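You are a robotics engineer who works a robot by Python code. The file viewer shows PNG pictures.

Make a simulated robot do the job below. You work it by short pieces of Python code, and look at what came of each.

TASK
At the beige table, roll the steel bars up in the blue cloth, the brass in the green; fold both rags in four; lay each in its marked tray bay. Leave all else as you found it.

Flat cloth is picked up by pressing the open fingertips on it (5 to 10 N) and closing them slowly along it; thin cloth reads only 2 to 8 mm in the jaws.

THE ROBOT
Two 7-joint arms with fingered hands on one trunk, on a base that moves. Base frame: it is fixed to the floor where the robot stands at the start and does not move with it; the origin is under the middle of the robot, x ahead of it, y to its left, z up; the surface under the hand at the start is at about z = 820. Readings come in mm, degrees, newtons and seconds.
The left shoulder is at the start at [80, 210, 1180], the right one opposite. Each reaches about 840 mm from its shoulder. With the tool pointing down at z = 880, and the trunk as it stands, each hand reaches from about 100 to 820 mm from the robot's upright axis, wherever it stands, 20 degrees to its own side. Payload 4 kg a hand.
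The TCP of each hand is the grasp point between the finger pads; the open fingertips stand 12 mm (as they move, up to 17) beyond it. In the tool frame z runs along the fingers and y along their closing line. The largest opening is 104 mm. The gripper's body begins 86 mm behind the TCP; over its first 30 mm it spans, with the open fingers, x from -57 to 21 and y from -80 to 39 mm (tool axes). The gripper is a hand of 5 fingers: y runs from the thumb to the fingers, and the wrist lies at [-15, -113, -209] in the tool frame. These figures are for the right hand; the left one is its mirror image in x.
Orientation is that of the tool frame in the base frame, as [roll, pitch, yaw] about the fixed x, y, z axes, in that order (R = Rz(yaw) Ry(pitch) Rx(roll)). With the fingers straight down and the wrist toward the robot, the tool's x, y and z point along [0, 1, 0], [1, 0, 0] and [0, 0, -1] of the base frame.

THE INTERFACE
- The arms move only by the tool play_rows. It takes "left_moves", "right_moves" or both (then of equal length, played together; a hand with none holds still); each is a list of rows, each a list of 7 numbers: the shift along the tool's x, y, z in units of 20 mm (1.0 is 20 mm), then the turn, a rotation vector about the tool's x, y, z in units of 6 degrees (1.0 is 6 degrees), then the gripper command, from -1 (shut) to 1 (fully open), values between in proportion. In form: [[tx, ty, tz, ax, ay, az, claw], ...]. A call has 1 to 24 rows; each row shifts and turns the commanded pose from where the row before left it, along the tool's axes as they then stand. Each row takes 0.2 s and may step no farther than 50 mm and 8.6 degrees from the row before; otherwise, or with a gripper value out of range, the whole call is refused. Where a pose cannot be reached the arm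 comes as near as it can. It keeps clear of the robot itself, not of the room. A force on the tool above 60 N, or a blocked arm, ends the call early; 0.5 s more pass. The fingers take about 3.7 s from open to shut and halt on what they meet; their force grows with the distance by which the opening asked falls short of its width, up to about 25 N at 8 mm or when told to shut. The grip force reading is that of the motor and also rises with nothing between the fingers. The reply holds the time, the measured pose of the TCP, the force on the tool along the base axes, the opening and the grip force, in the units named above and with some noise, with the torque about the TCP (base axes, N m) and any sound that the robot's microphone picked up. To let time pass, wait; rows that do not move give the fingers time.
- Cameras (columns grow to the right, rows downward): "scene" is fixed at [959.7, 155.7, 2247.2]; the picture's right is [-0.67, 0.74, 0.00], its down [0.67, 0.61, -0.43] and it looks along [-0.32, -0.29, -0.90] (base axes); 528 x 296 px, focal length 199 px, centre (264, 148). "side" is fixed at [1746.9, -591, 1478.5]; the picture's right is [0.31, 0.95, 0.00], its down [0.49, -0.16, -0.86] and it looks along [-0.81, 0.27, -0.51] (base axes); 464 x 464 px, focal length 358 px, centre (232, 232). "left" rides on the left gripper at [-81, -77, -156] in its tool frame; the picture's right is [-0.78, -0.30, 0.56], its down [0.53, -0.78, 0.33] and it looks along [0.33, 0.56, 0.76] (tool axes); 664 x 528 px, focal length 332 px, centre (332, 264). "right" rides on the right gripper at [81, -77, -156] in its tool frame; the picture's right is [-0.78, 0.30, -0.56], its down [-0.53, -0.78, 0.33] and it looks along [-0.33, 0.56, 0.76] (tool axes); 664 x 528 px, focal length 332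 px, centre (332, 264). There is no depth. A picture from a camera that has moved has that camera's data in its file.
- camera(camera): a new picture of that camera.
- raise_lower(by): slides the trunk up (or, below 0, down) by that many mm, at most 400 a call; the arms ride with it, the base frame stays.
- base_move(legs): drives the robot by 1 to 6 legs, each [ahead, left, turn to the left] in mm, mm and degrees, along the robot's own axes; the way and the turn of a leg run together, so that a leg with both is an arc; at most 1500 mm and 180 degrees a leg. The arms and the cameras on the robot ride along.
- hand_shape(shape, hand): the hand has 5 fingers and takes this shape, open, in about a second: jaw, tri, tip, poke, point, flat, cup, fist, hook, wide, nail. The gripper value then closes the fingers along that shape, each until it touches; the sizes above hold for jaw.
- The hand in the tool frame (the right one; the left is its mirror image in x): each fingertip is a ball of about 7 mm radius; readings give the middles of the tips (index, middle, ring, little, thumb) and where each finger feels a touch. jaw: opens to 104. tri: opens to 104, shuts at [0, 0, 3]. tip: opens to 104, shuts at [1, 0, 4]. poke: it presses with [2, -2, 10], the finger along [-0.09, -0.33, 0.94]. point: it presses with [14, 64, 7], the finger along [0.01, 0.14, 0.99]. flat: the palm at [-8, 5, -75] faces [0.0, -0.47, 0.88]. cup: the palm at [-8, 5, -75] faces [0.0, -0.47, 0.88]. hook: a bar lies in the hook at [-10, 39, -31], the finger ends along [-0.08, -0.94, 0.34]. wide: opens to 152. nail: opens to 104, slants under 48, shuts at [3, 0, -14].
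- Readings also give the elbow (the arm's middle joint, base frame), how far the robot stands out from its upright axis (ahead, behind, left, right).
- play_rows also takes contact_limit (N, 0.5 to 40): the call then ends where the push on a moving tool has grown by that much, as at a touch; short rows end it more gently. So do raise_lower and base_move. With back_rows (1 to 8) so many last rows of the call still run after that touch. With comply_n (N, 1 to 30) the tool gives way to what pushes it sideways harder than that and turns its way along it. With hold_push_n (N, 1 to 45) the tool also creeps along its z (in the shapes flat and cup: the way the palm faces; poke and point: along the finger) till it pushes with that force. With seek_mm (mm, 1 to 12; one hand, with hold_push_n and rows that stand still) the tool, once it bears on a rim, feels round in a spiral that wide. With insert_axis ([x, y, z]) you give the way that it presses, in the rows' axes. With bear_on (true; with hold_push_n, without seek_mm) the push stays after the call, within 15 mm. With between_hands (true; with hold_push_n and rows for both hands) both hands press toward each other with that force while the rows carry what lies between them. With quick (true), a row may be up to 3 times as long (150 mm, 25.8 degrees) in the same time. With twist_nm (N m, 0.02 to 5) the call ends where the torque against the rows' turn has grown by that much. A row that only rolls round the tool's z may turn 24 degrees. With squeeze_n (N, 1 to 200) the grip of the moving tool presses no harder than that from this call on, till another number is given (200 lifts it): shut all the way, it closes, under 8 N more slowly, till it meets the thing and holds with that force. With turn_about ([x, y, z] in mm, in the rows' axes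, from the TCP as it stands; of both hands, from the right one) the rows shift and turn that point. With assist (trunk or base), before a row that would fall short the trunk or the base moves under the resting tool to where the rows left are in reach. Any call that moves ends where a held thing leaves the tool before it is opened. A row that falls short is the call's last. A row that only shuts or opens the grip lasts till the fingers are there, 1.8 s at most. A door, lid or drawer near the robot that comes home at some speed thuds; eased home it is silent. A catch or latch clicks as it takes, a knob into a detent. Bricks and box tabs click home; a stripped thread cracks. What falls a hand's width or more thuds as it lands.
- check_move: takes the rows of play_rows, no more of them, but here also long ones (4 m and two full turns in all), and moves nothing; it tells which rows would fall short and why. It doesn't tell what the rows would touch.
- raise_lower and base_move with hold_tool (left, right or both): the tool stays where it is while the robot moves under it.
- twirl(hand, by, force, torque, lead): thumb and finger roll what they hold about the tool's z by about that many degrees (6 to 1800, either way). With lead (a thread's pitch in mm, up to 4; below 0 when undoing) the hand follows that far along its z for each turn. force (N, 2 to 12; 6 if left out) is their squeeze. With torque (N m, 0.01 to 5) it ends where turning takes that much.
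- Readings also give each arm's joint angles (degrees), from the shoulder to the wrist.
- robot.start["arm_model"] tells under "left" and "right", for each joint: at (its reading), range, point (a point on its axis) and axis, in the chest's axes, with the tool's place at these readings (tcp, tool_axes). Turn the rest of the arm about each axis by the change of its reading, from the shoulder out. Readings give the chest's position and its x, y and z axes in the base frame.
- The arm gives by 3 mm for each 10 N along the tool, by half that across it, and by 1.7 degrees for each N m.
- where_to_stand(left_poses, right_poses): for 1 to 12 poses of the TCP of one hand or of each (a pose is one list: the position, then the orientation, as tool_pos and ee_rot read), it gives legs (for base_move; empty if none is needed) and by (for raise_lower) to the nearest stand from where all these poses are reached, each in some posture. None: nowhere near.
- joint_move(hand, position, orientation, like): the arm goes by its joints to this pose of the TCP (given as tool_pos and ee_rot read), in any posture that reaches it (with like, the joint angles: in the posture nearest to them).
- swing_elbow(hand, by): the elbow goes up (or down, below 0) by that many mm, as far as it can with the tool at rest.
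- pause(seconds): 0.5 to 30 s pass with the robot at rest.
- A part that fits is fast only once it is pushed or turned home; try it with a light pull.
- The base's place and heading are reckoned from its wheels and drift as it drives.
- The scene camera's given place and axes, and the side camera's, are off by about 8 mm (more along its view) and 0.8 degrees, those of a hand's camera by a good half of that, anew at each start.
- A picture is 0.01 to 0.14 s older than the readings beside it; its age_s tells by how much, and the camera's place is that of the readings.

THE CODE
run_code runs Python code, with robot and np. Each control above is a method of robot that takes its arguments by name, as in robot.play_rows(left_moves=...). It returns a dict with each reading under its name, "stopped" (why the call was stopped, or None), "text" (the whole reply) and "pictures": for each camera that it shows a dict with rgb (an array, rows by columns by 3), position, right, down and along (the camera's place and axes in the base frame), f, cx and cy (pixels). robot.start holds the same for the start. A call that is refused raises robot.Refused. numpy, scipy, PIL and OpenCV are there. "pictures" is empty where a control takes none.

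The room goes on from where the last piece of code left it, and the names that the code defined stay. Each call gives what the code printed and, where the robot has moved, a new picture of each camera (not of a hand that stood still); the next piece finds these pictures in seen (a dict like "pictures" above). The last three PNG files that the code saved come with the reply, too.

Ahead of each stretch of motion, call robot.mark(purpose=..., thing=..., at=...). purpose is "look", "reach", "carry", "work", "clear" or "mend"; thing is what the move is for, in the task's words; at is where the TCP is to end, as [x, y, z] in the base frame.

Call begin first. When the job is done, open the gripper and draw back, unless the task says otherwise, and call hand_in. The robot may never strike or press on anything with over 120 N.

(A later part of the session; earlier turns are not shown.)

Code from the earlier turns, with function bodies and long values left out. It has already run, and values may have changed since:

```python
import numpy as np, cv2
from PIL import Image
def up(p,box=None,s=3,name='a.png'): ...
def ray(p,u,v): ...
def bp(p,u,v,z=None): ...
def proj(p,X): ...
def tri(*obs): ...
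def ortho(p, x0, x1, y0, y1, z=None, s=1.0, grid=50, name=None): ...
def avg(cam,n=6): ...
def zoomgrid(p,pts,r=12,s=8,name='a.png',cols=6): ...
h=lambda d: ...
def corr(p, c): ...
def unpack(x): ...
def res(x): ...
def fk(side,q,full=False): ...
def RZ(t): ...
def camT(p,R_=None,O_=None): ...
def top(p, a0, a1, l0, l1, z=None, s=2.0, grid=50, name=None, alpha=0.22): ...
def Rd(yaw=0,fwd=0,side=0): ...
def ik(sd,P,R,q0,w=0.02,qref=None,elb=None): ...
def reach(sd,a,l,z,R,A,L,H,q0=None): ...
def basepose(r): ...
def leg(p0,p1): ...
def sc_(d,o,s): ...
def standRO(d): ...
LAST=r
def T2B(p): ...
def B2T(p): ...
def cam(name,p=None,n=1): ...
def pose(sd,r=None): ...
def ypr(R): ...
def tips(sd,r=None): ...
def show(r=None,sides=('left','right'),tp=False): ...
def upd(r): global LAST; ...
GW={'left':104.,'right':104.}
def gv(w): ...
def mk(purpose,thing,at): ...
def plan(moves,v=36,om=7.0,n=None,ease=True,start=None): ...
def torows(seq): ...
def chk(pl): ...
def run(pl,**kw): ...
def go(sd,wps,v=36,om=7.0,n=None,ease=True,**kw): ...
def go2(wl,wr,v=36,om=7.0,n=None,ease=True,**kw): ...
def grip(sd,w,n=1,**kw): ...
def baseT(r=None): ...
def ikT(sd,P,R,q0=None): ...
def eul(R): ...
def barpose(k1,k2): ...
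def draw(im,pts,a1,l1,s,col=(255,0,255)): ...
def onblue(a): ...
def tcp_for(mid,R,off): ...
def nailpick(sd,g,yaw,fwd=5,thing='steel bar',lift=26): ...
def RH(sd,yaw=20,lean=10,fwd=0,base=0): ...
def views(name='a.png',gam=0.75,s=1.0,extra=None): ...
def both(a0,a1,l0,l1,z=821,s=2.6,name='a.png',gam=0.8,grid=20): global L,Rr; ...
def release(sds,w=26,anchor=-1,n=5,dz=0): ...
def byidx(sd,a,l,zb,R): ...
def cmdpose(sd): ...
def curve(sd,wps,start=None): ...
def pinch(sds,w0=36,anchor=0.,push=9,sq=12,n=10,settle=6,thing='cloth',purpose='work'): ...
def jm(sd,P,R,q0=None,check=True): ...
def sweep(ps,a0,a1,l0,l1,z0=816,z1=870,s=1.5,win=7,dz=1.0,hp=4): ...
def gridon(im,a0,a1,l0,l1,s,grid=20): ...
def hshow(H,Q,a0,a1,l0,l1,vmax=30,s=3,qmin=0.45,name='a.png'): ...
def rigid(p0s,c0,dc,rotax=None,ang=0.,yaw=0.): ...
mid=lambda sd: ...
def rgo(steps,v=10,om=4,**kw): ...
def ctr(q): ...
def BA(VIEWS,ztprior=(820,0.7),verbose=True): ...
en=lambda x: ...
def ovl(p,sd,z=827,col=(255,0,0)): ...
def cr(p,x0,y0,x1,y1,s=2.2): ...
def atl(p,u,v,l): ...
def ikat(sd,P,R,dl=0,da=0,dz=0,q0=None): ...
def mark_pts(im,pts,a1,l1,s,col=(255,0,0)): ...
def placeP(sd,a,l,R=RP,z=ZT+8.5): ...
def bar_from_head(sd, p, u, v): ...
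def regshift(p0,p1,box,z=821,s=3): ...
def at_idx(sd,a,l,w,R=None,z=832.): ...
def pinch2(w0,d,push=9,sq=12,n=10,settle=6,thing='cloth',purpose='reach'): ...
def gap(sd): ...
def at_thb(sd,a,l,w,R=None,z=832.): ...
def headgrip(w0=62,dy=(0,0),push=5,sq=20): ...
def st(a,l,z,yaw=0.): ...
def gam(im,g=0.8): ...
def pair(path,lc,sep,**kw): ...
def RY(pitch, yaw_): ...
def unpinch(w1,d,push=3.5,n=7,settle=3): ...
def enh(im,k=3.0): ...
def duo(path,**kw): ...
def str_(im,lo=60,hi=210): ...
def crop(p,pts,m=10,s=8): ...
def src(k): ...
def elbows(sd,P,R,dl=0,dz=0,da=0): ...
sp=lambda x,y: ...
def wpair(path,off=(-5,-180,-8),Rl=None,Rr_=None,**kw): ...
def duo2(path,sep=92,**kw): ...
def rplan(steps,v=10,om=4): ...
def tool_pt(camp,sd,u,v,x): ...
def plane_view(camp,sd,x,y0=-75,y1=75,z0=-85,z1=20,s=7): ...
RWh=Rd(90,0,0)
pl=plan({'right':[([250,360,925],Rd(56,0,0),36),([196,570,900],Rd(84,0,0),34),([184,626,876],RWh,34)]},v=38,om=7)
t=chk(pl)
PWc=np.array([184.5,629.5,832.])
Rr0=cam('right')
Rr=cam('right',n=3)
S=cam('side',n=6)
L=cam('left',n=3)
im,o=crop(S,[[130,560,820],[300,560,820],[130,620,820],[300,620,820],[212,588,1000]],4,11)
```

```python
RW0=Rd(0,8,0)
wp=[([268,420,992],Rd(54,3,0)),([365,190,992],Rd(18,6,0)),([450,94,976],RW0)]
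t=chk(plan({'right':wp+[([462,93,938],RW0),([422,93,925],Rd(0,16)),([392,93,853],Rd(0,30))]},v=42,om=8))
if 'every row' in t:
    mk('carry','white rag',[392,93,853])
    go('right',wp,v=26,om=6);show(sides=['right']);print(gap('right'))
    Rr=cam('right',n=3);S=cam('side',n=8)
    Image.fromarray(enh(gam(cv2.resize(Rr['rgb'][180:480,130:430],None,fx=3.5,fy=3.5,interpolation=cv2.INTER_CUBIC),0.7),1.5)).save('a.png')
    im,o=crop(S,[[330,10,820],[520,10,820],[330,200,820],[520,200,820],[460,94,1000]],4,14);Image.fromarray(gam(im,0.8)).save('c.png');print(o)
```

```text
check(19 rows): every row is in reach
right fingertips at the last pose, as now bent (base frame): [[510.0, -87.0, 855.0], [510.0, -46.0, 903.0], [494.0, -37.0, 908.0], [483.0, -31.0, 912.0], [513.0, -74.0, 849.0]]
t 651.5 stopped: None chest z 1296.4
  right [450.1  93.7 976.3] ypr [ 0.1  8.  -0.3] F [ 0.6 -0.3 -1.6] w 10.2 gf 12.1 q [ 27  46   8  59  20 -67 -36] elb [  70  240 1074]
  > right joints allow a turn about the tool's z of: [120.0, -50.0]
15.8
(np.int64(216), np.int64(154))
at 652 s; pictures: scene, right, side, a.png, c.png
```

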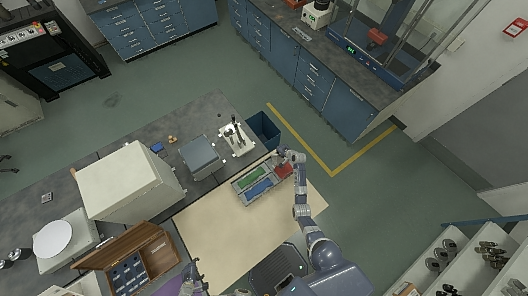

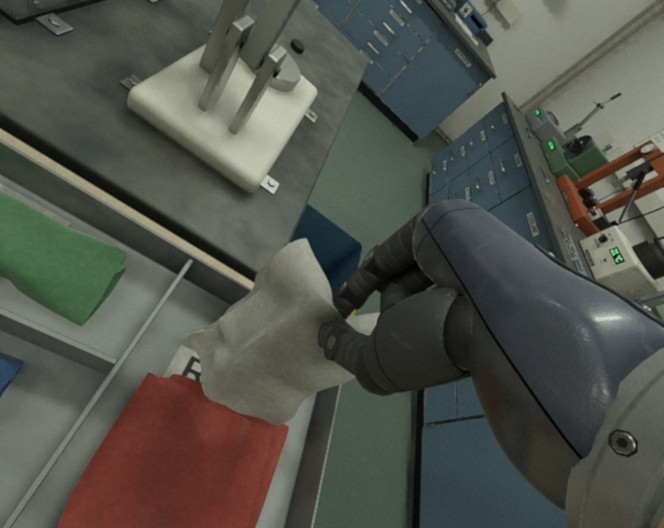

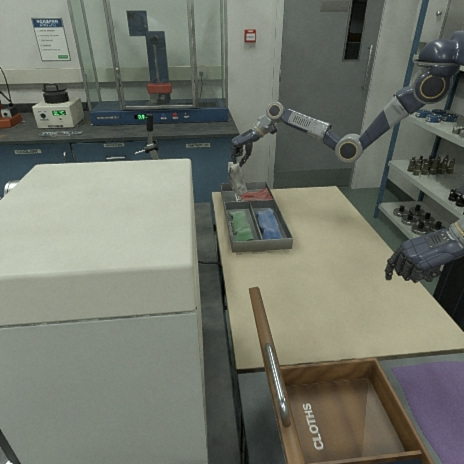

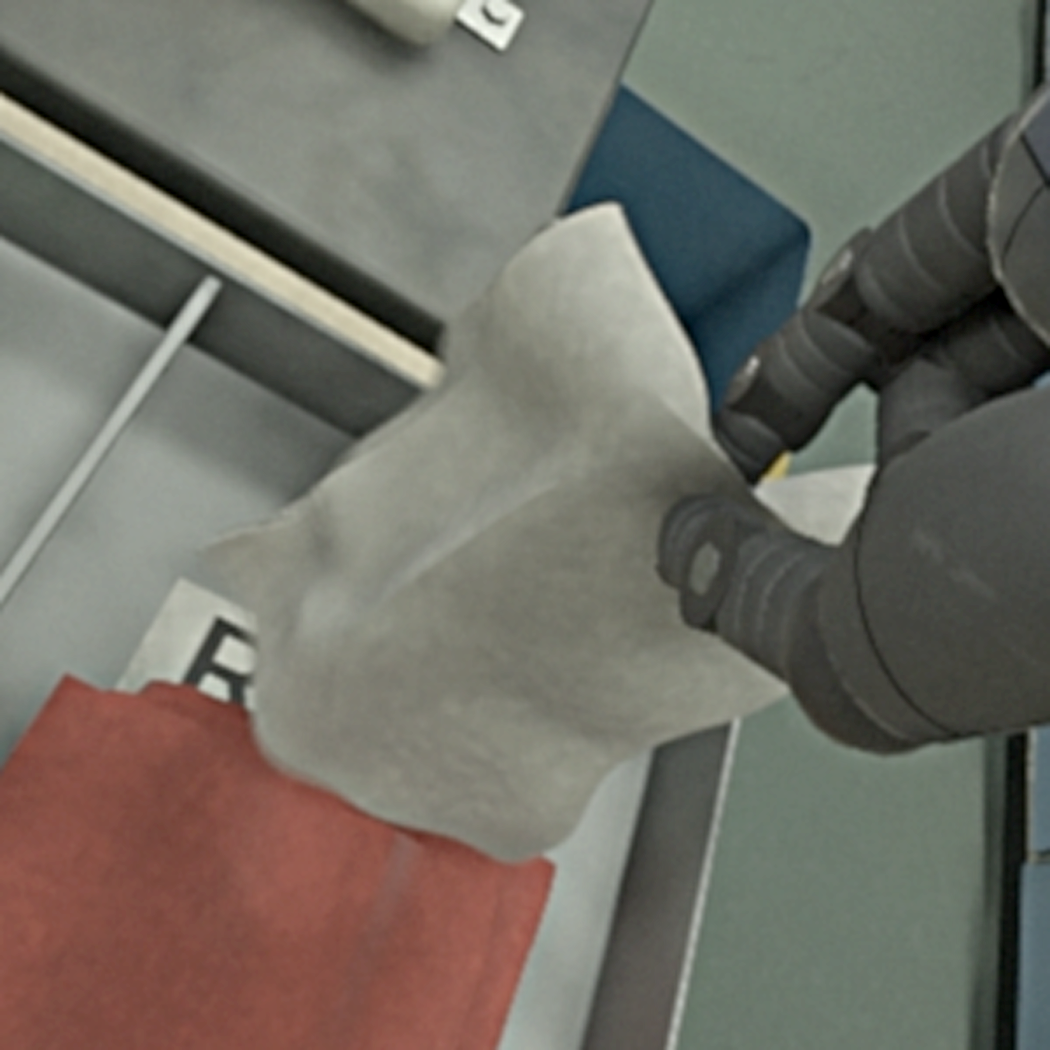

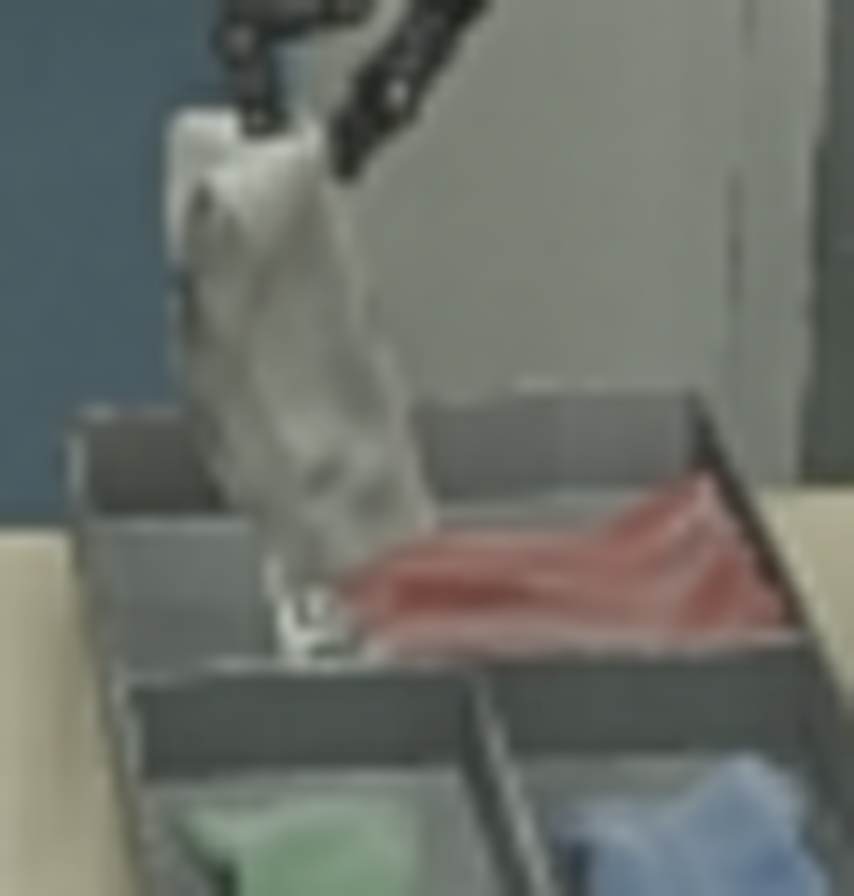

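```python
f=lambda x,y,l_:atl(S,216+x/14,154+y/14,l_).round(0)
print('belly',f(437,532,85),'wingR',f(228,505,55),'wingL',f(300,590,130),f(262,545,130),'top ends',f(170,115,45),f(185,200,140))
print('belly by hand cam',bp(Rr,130+280/3.5,180+770/3.5,868).round(),bp(Rr,130+520/3.5,180+860/3.5,868).round(),bp(Rr,130+200/3.5,180+548/3.5,862).round())
print(tri((Rr,130+615/3.5,180+203/3.5),(S,216+200/14,154+185/14)))
```

```text
belly [415.  85. 851.] wingR [474.  55. 850.] wingL [462. 130. 856.] [473. 130. 871.] top ends [489.  45. 969.] [495. 140. 980.]
belly by hand cam [419. 117. 868.] [422.  60. 868.] [455. 152. 862.]
(array([490.43079798, 134.4950959 , 982.33999375]), [array([-1.1,  0.7]), array([-0.1, -0.2])])
at 652 s; pictures: none, as the robot has not moved
```

```python
pl=plan({'right':[([480,93,964],Rd(0,16)),([483,93,942],Rd(0,19)),([452,93,936],Rd(0,22)),([412,93,922],Rd(0,25)),([396,93,900],Rd(0,28)),([389,93,875],Rd(0,31)),([388,93,856],Rd(0,33))]},v=13,om=5)
t=chk(pl)
if 'every row' in t:
    run(pl);show(sides=['right'],tp=True);print(gap('right'))
    Rr=cam('right',n=4);S=cam('side',n=8);C=cam('scene',n=6)
    Image.fromarray(np.hstack([enh(gam(top(X,310,530,-10,200,z=838,s=3.3,grid=20),0.7),1.5) for X in(Rr,C)])).save('a.png')
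    im,o=crop(S,[[330,10,820],[520,10,820],[330,200,820],[520,200,820],[360,94,930]],4,14);Image.fromarray(gam(im,0.8)).save('c.png');print(o)
    Image.fromarray(enh(gam(cv2.resize(Rr['rgb'][190:450,170:430],None,fx=4,fy=4,interpolation=cv2.INTER_CUBIC),0.7),1.5)).save('b.png')
```

```text
check(17 rows): every row is in reach
right fingertips at the last pose, as now bent (base frame): [[512.0, -83.0, 858.0], [512.0, -39.0, 904.0], [496.0, -30.0, 909.0], [485.0, -24.0, 912.0], [514.0, -70.0, 852.0]]
t 656.1 stopped: None chest z 1296.4
  right [387.8  93.4 855.6] ypr [-0.1 32.9  0.4] F [0.1 0.6 1.3] w 10.2 gf 12.0 q [ 30  21  17  59  67 -44 -85] elb [ -33  289 1009]
    tips [[0.9, 9.1, 2.9], [-8.1, -2.0, -59.0], [-23.8, -3.4, -66.3], [-36.5, -4.8, -71.8], [0.8, -6.5, 0.3]] low 24.8
  > right joints allow a turn about the tool's z of: [30.0, -120.0]
15.8
(np.int64(216), np.int64(170))
at 656 s; pictures: scene, right, side, a.png, c.png, b.png
```

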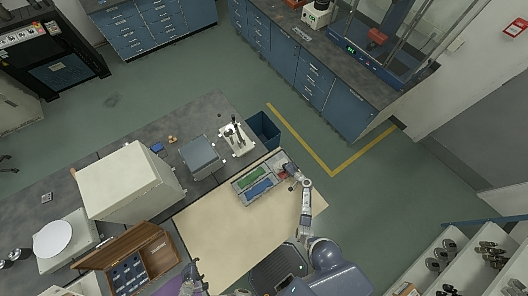

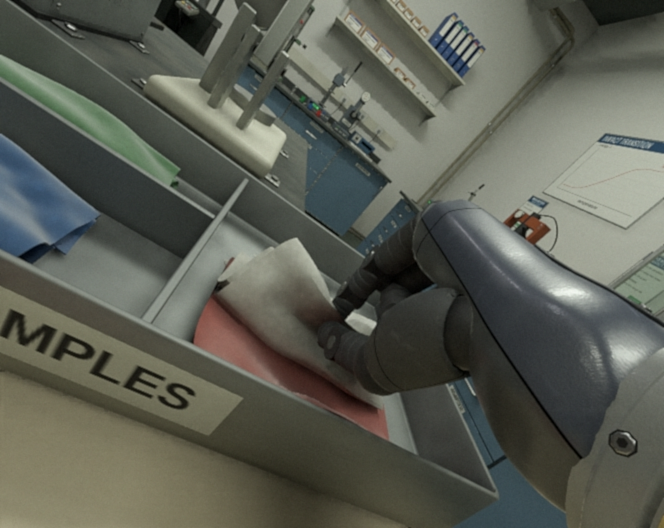

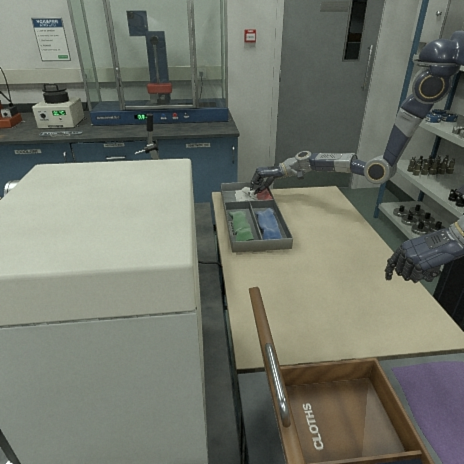

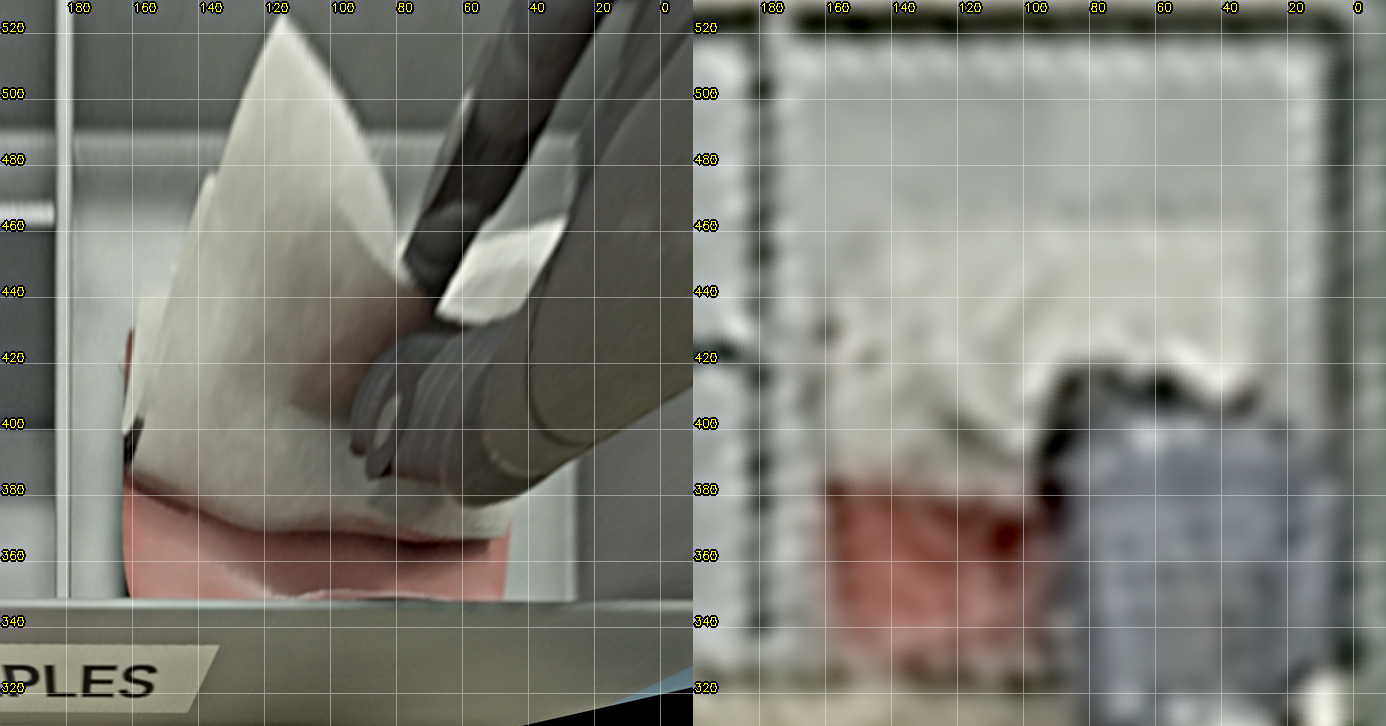

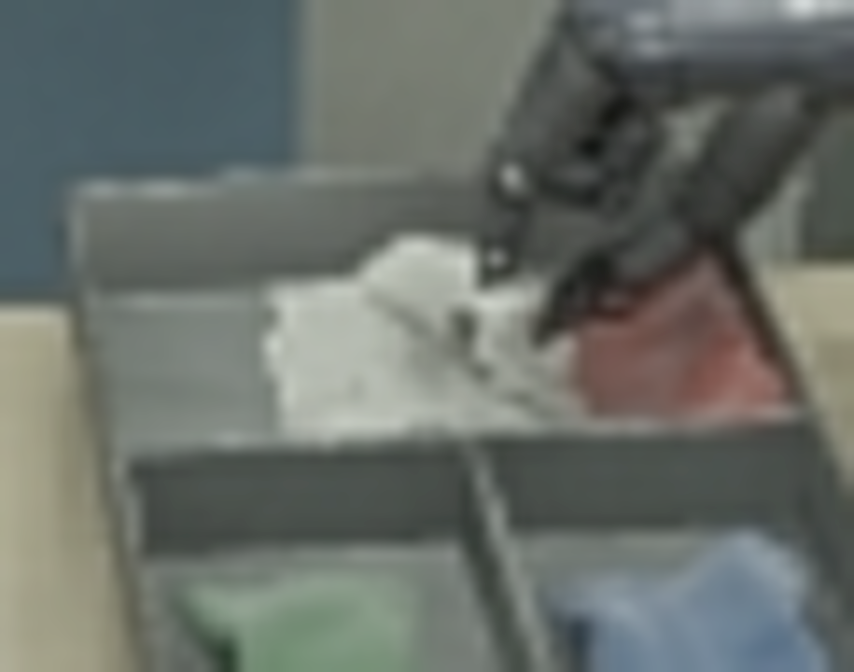

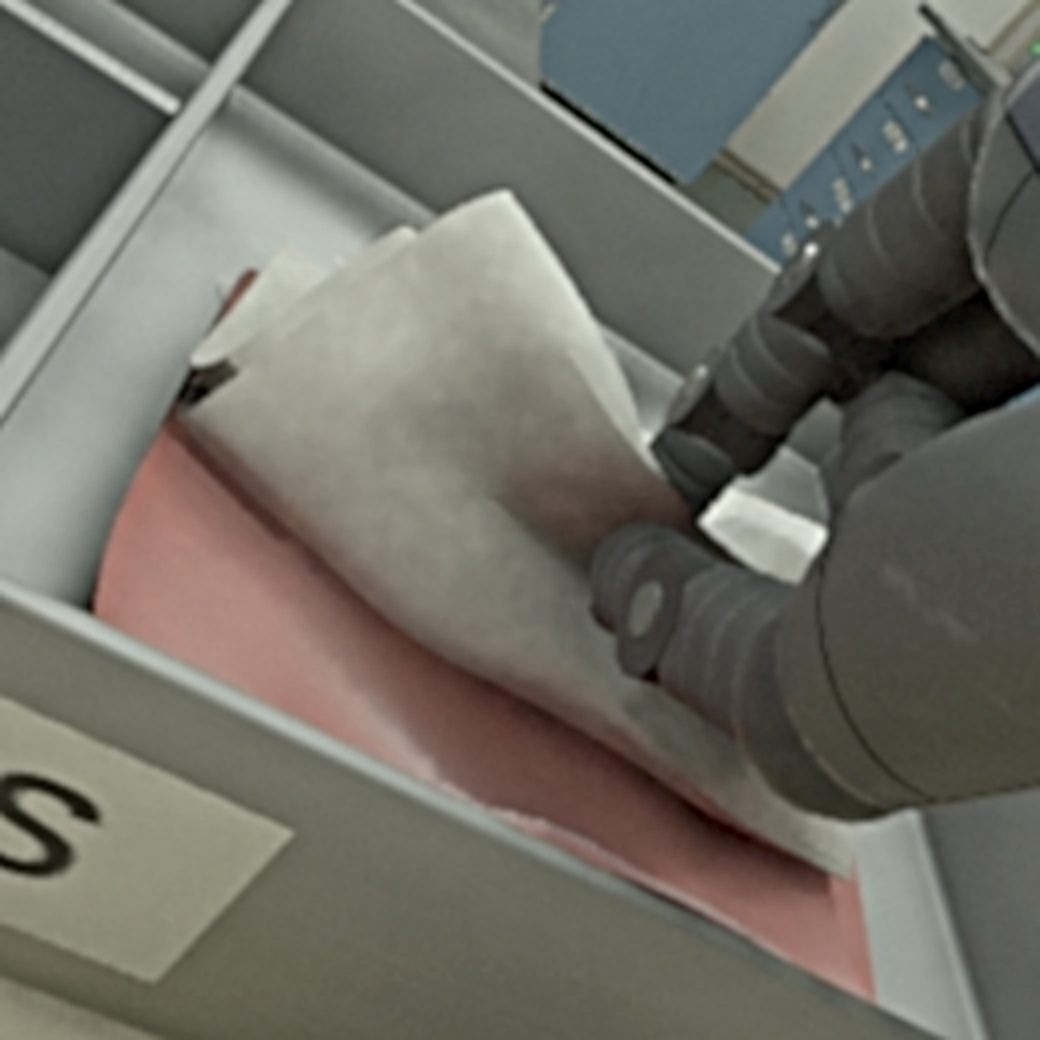

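```python
import inspect
print(pose('right'))
S=cam('side',n=4); Rr=cam('right',n=2); Sc=cam('scene',n=4)
im,o=crop(S,[[330,10,820],[520,10,820],[330,200,820],[520,200,820],[360,94,930]],4,14)
from PIL import Image
def sv(im,name):
    if isinstance(im,np.ndarray): Image.fromarray(np.clip(im,0,255).astype(np.uint8)).save(name)
    else: im.save(name)
sv(im,'s.png'); sv(Rr['rgb'],'r.png')
```

```text
(array([387.77476974,  93.44259684, 855.6       ]), array([[-2.36176898e-03,  8.39624240e-01,  5.43162552e-01],
       [ 9.99983503e-01, -8.61018512e-04,  5.67907713e-03],
       [ 5.23596383e-03,  5.43167004e-01, -8.39608355e-01]]))
at 656 s; pictures: s.png, r.png
```

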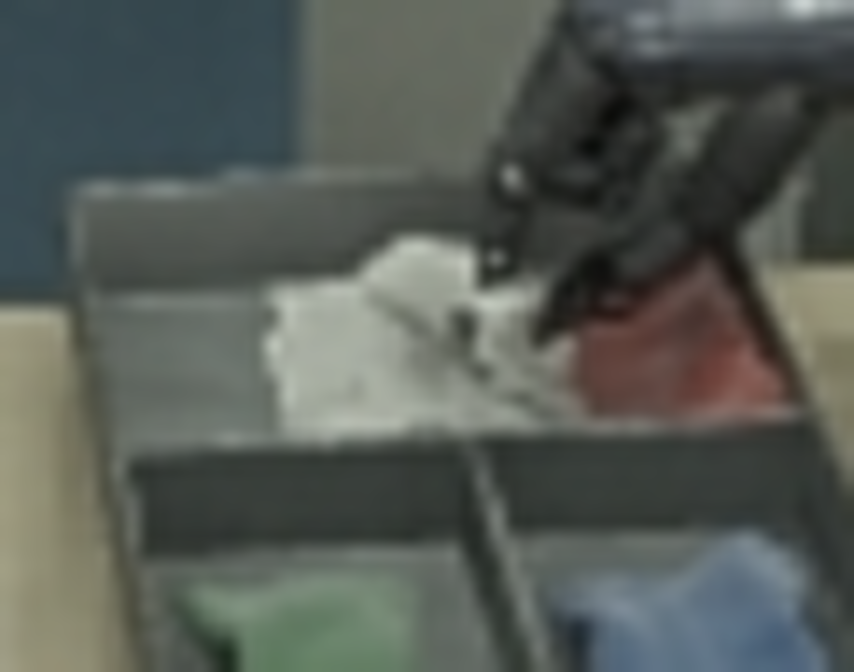

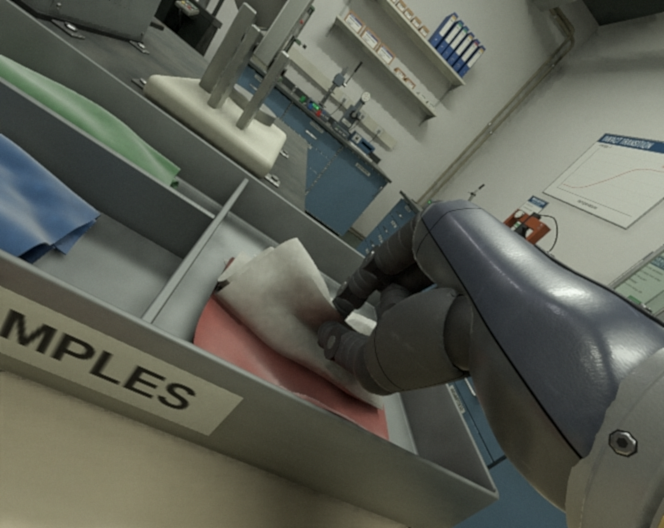

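```python
p,R=cmdpose('right'); print(p, GW)
wp=[([396,93,895],Rd(0,30),0),([425,93,955],Rd(0,25),0),([470,93,1000],Rd(0,22),0),([555,93,1002],Rd(0,25),0),([552,93,962],Rd(0,25),0),([490,93,945],Rd(0,25),0),([420,93,890],Rd(0,28),0),([395,93,850],Rd(0,30),0)]
pl=plan({'right':wp},v=30)
print(len(pl['right'])); print(chk(pl))
t=top(Sc,250,750,-100,450,z=830,s=1.6); sv(t,'t.png')
```

```text
[387.77476974  93.44259684 855.6       ] {'left': 70.0, 'right': 0.0}
19
check(18 rows): every row is in reach
right fingertips at the last pose, as now bent (base frame): [[510.0, -91.0, 852.0], [509.0, -49.0, 900.0], [494.0, -40.0, 905.0], [483.0, -34.0, 909.0], [513.0, -77.0, 846.0]]
every row is in reach
right fingertips at the last pose, as now bent (base frame): [[510.0, -91.0, 852.0], [509.0, -49.0, 900.0], [494.0, -40.0, 905.0], [483.0, -34.0, 909.0], [513.0, -77.0, 846.0]]
at 656 s; pictures: scene, side, t.png
```

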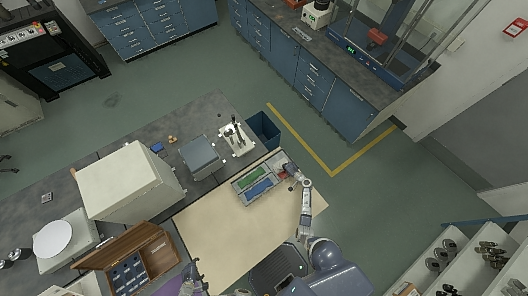

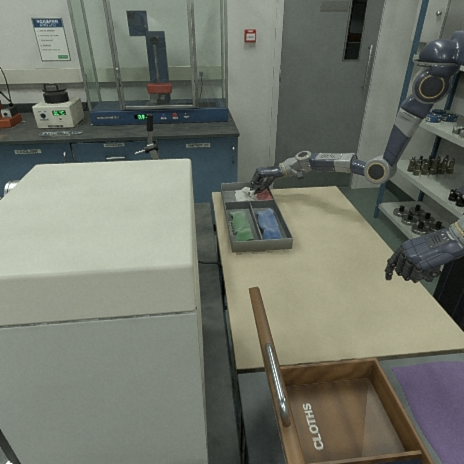

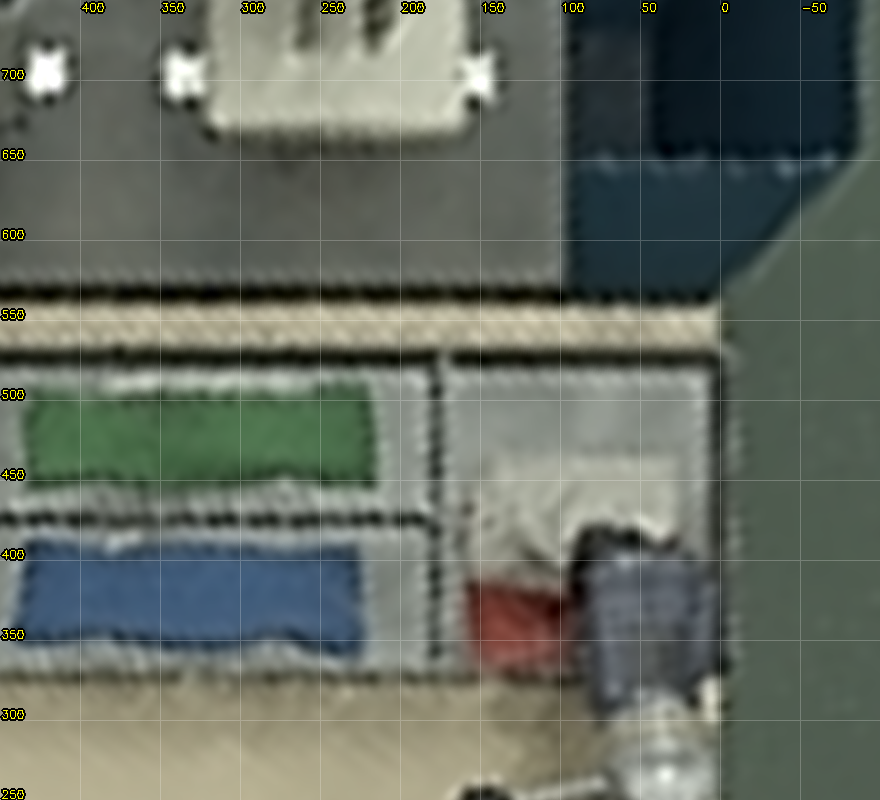

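```python
print(pose('right')[0], gap('right'))
mk('mend','white rag',[470,93,1000])
r=go('right',[([396,93,895],Rd(0,30),0),([425,93,955],Rd(0,25),0),([470,93,1000],Rd(0,22),0)],v=22)
show(r,('right',)); print(gap('right'))
S=cam('side',n=4); Rr=cam('right',n=2)
im,o=crop(S,[[330,10,820],[560,10,820],[330,200,820],[560,200,820],[470,94,1030]],4,10)
sv(im,'s.png'); sv(Rr['rgb'],'r.png')
```

```text
[387.77476974  93.44259684 855.6       ] 15.8
t 658.5 stopped: None chest z 1296.4
  right [ 470.3   93.3 1000.3] ypr [-0.2 22.2 -0. ] F [ 1.8 -1.1 -0.1] w 10.2 gf 12.1 q [ 27  42  10  63  30 -57 -43] elb [  54  250 1059]
  > right joints allow a turn about the tool's z of: [140.0, -60.0]
15.8
at 659 s; pictures: scene, right, side, s.png, r.png
```

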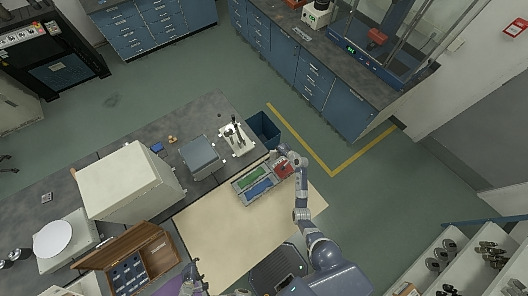

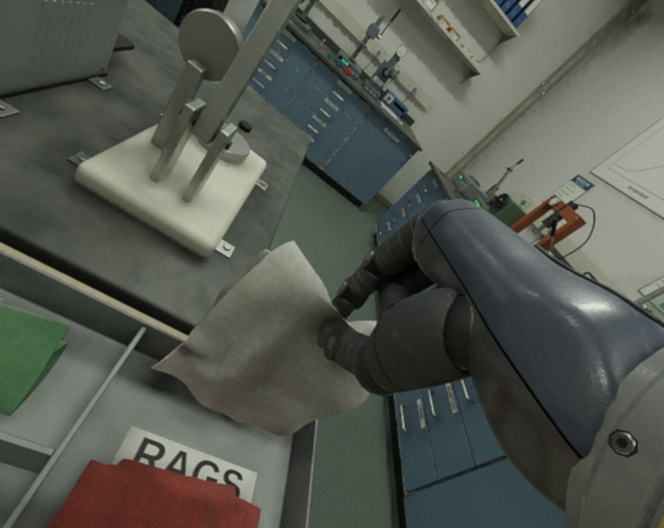

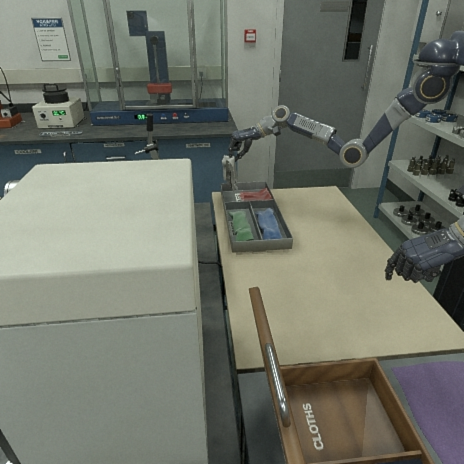

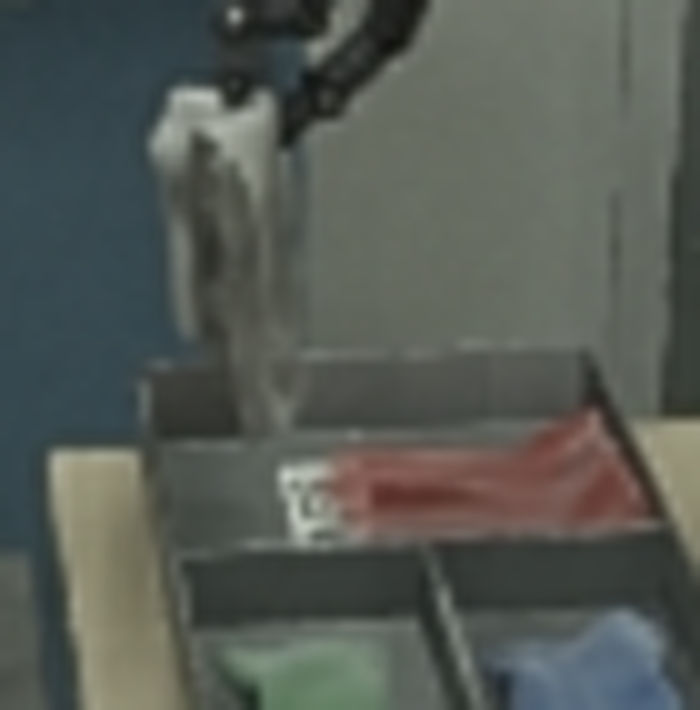

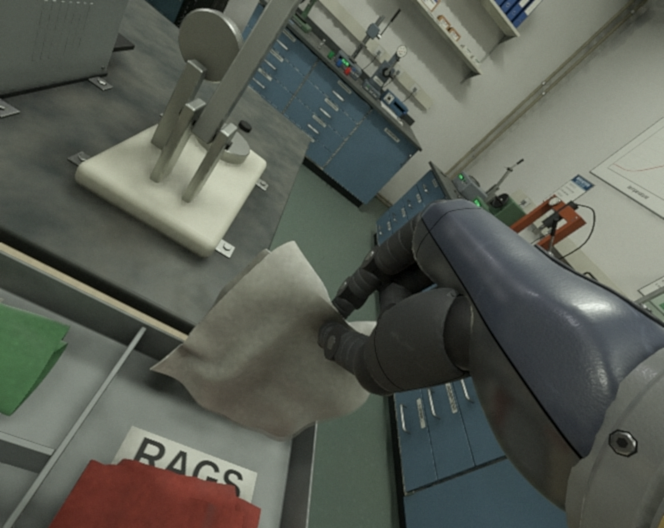

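```python
S=cam('side',n=4); Rr=cam('right',n=2); Sc=cam('scene',n=4)
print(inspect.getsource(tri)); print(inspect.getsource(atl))
im,o=crop(S,[[330,10,820],[560,10,820],[330,200,820],[560,200,820],[470,94,1030]],4,10)
print(o)
im=im.copy()
for a in (440,470,500,516):
    for z in (860,880,900,1000):
        u=(proj(S,np.array([[a,93,z]],float))[0]-np.array(o))*10
        cv2.circle(im,(int(u[0]),int(u[1])),3,(255,255,0),-1)
sv(im,'s.png'); sv(cv2.resize(Rr['rgb'][220:480,130:420].astype(np.uint8),None,fx=3,fy=3,interpolation=cv2.INTER_CUBIC),'r.png')
for uv,ls in (((152,370),(140,155,170)),((290,437),(60,80,100,120)),((240,425),(80,100,120)),((293,241),(140,150,160))):
    for l in ls:
        print(uv,l,np.round(atl(Rr,uv,l)) if True else '')
```

```text
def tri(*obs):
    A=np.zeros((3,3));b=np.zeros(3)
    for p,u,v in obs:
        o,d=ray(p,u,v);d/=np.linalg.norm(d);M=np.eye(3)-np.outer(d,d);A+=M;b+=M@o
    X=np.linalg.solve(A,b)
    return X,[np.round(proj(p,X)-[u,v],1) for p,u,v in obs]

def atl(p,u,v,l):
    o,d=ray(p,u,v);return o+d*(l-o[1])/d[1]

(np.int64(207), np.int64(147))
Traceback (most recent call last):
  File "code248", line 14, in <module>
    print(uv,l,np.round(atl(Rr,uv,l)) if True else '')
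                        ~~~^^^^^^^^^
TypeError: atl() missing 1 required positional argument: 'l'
at 660 s; pictures: s.png, r.png
```

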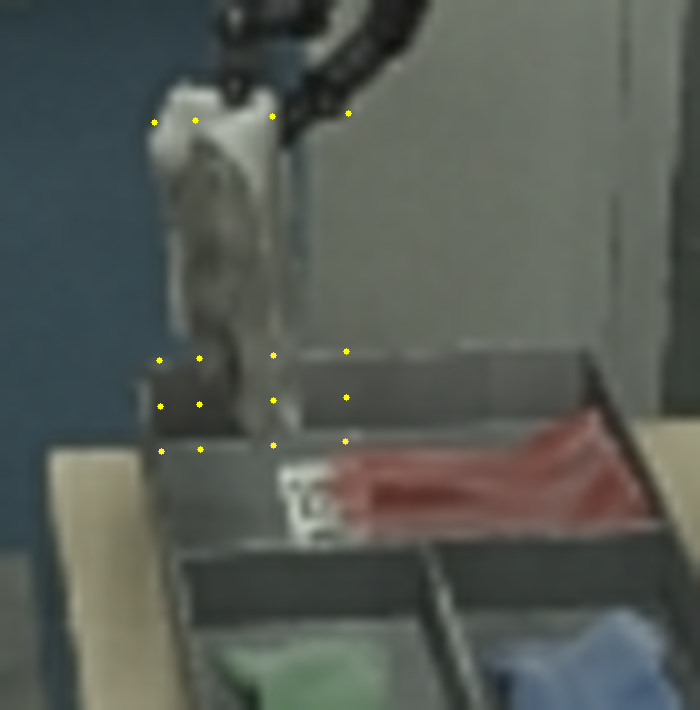

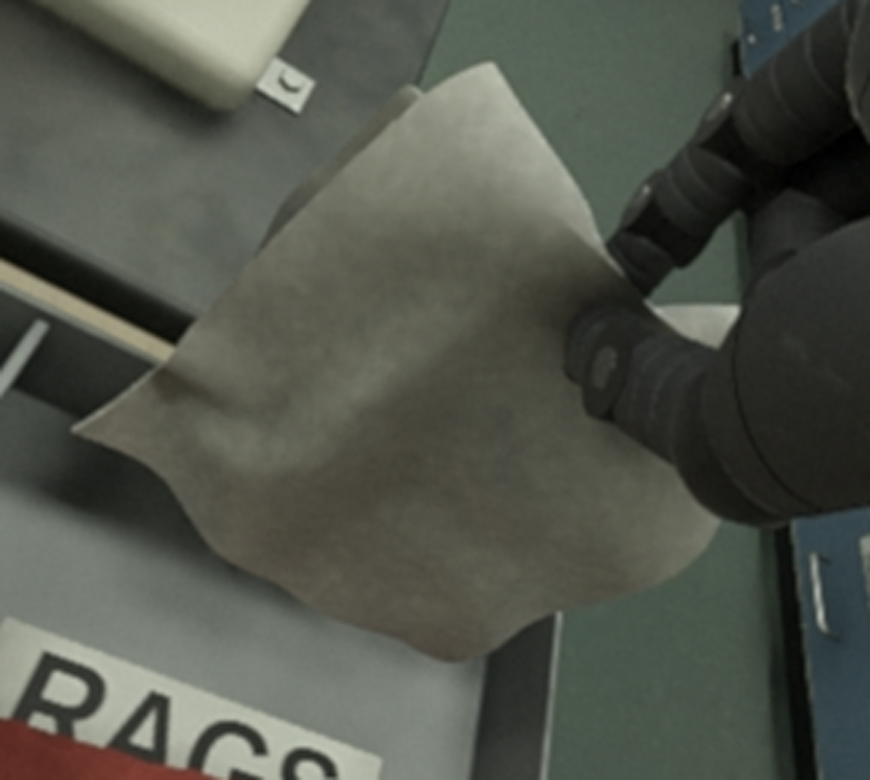

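```python
wp=[([520,93,1000],Rd(0,23),0),([540,93,988],Rd(0,24),0),([538,93,968],Rd(0,25),0),([515,93,956],Rd(0,25),0),([478,93,942],Rd(0,25),0),([440,93,918],Rd(0,25),0),([415,93,890],Rd(0,25),0)]
pl=plan({'right':wp},v=13)
print(len(pl['right'])); chk(pl)
mk('mend','white rag',[415,93,890])
r=run(pl)
show(r,('right',)); print(gap('right'))
S=cam('side',n=4); Rr=cam('right',n=2)
im,o=crop(S,[[330,10,820],[560,10,820],[330,200,820],[560,200,820],[470,94,950]],4,12)
sv(im,'s.png'); sv(Rr['rgb'],'r.png')
```

```text
22
check(21 rows): every row is in reach
right fingertips at the last pose, as now bent (base frame): [[505.0, -109.0, 891.0], [504.0, -72.0, 943.0], [488.0, -64.0, 948.0], [477.0, -58.0, 952.0], [508.0, -95.0, 887.0]]
t 664.5 stopped: None chest z 1296.4
  right [414.6  93.  889.9] ypr [-0.1 25.1  0.2] F [ 0.3 -1.7 -1.4] w 10.2 gf 11.8 q [ 29  27  14  62  46 -47 -63] elb [  -6  276 1021]
  > right joints allow a turn about the tool's z of: [170.0, -80.0]
15.8
at 665 s; pictures: scene, right, side, s.png, r.png
```

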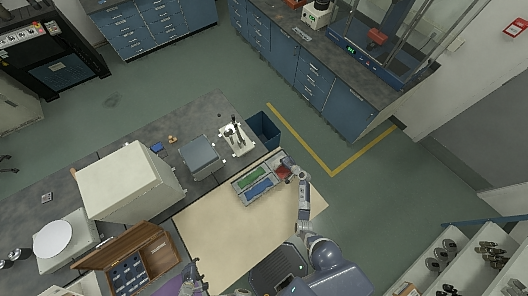

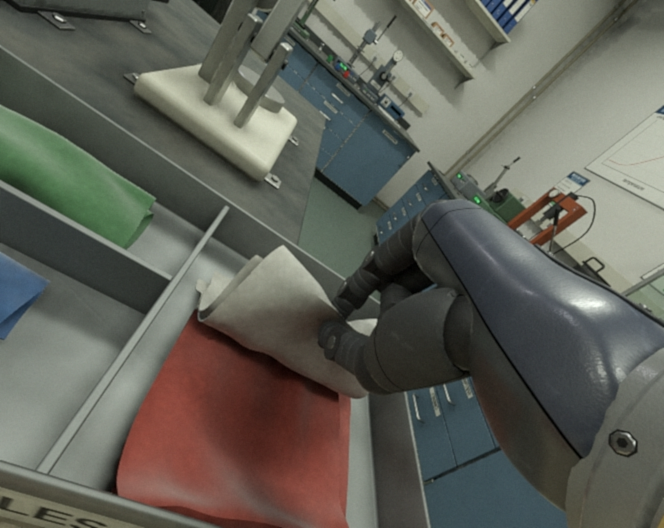

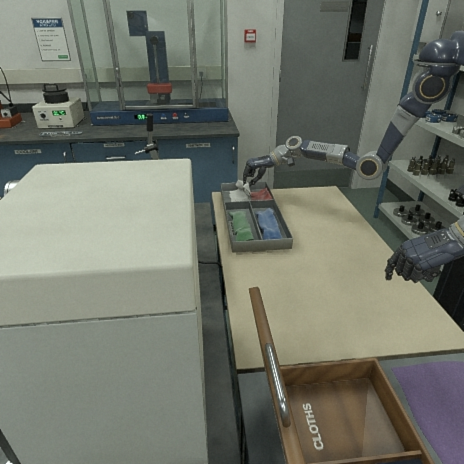

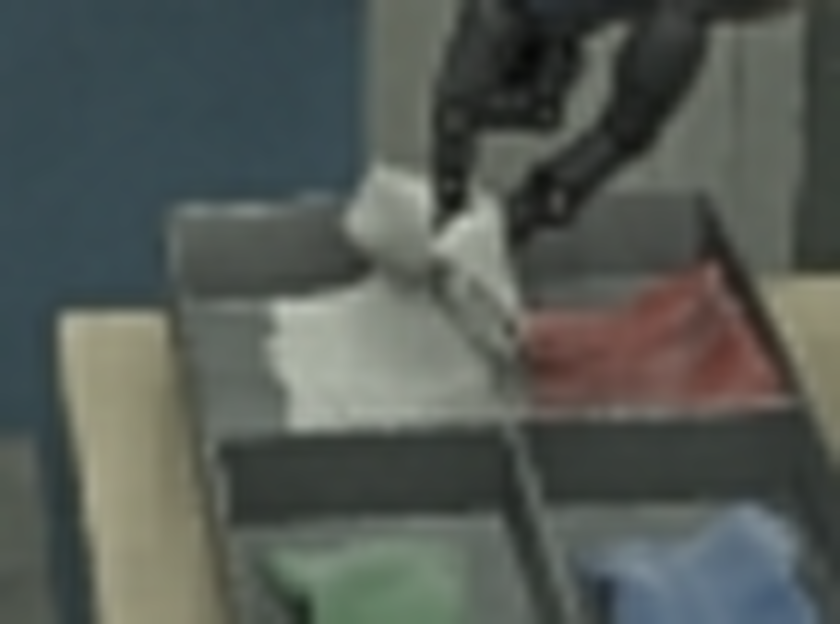

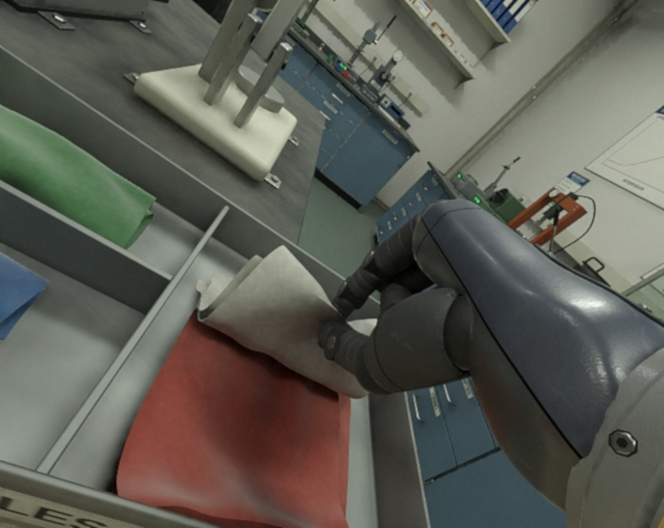

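```python
Sc=cam('scene',n=6); S=cam('side',n=6)
t1=top(Sc,300,560,-10,200,z=830,s=3,grid=25); t2=top(S,300,560,-10,200,z=830,s=3,grid=25)
sv(np.hstack([t1,t2]),'t.png')
sv(cv2.resize(Rr['rgb'][220:528,90:420].astype(np.uint8),None,fx=3,fy=3,interpolation=cv2.INTER_CUBIC),'r.png')
```

```text
at 665 s; pictures: t.png, r.png
```

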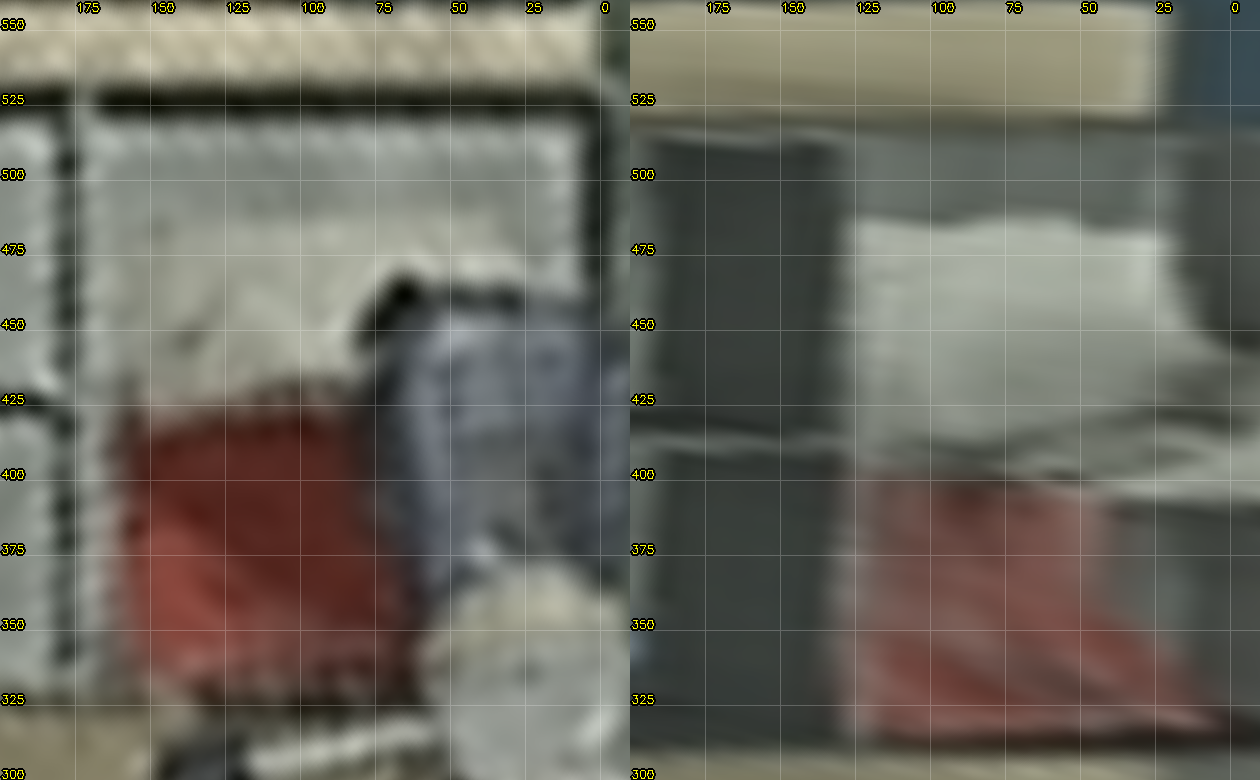

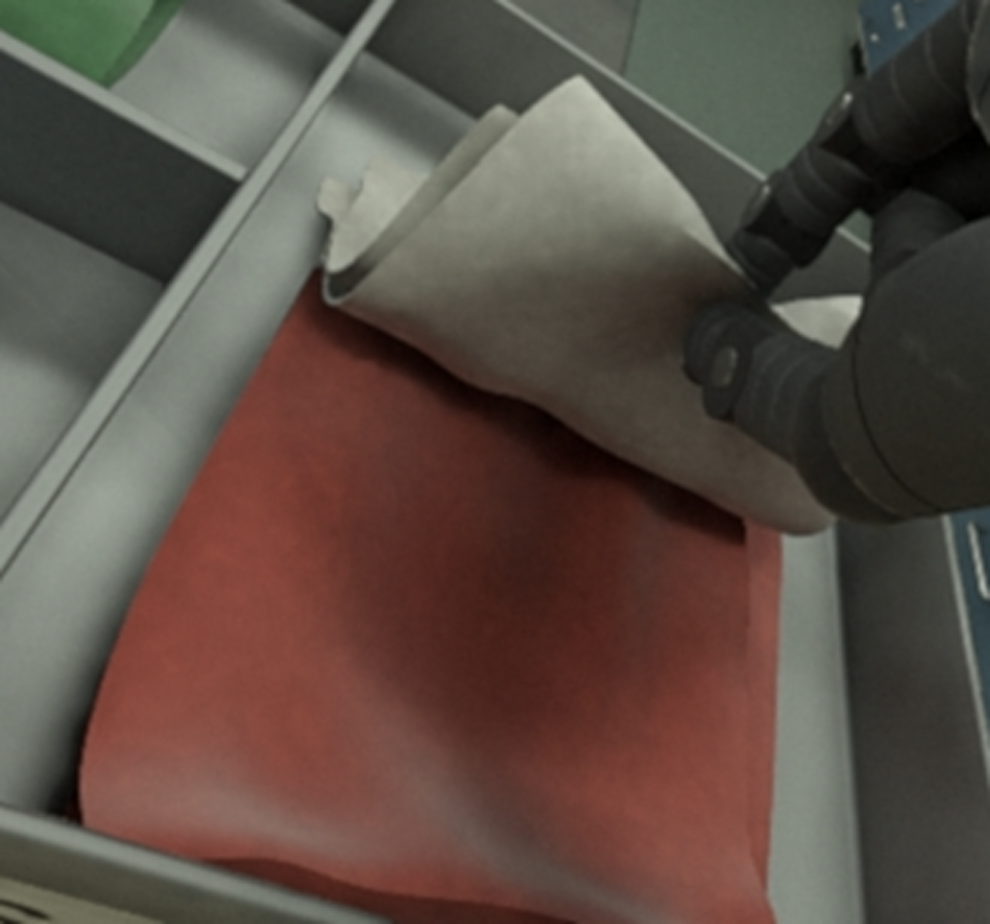

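```python
wp=[([397,93,882],Rd(0,25),0),([381,93,867],Rd(0,25),0),([373,93,851],Rd(0,25),0)]
mk('carry','white rag',[373,93,851])
r=go('right',wp,v=9,contact_limit=8)
show(r,('right',)); print(gap('right'))
S=cam('side',n=6); Rr=cam('right',n=2); Sc=cam('scene',n=6)
im,o=crop(S,[[330,10,820],[520,10,820],[330,200,820],[520,200,820],[360,94,930]],4,14)
sv(im,'s.png'); sv(cv2.resize(Rr['rgb'][180:488,130:460].astype(np.uint8),None,fx=3,fy=3,interpolation=cv2.INTER_CUBIC),'r.png')
t1=top(Sc,300,560,-10,200,z=830,s=3,grid=25); t2=top(S,300,560,-10,200,z=830,s=3,grid=25)
sv(np.hstack([t1,t2]),'t.png')
```

```text
t 667.4 stopped: None chest z 1296.4
  right [372.6  93.1 850.6] ypr [ 0.2 24.7 -0.3] F [ 0.4 -0.6  0.6] w 10.2 gf 12.3 q [ 31  21  15  63  52 -47 -71] elb [ -34  289 1009]
  > right joints allow a turn about the tool's z of: [30.0, -100.0]
15.8
at 667 s; pictures: scene, right, side, s.png, r.png, t.png
```

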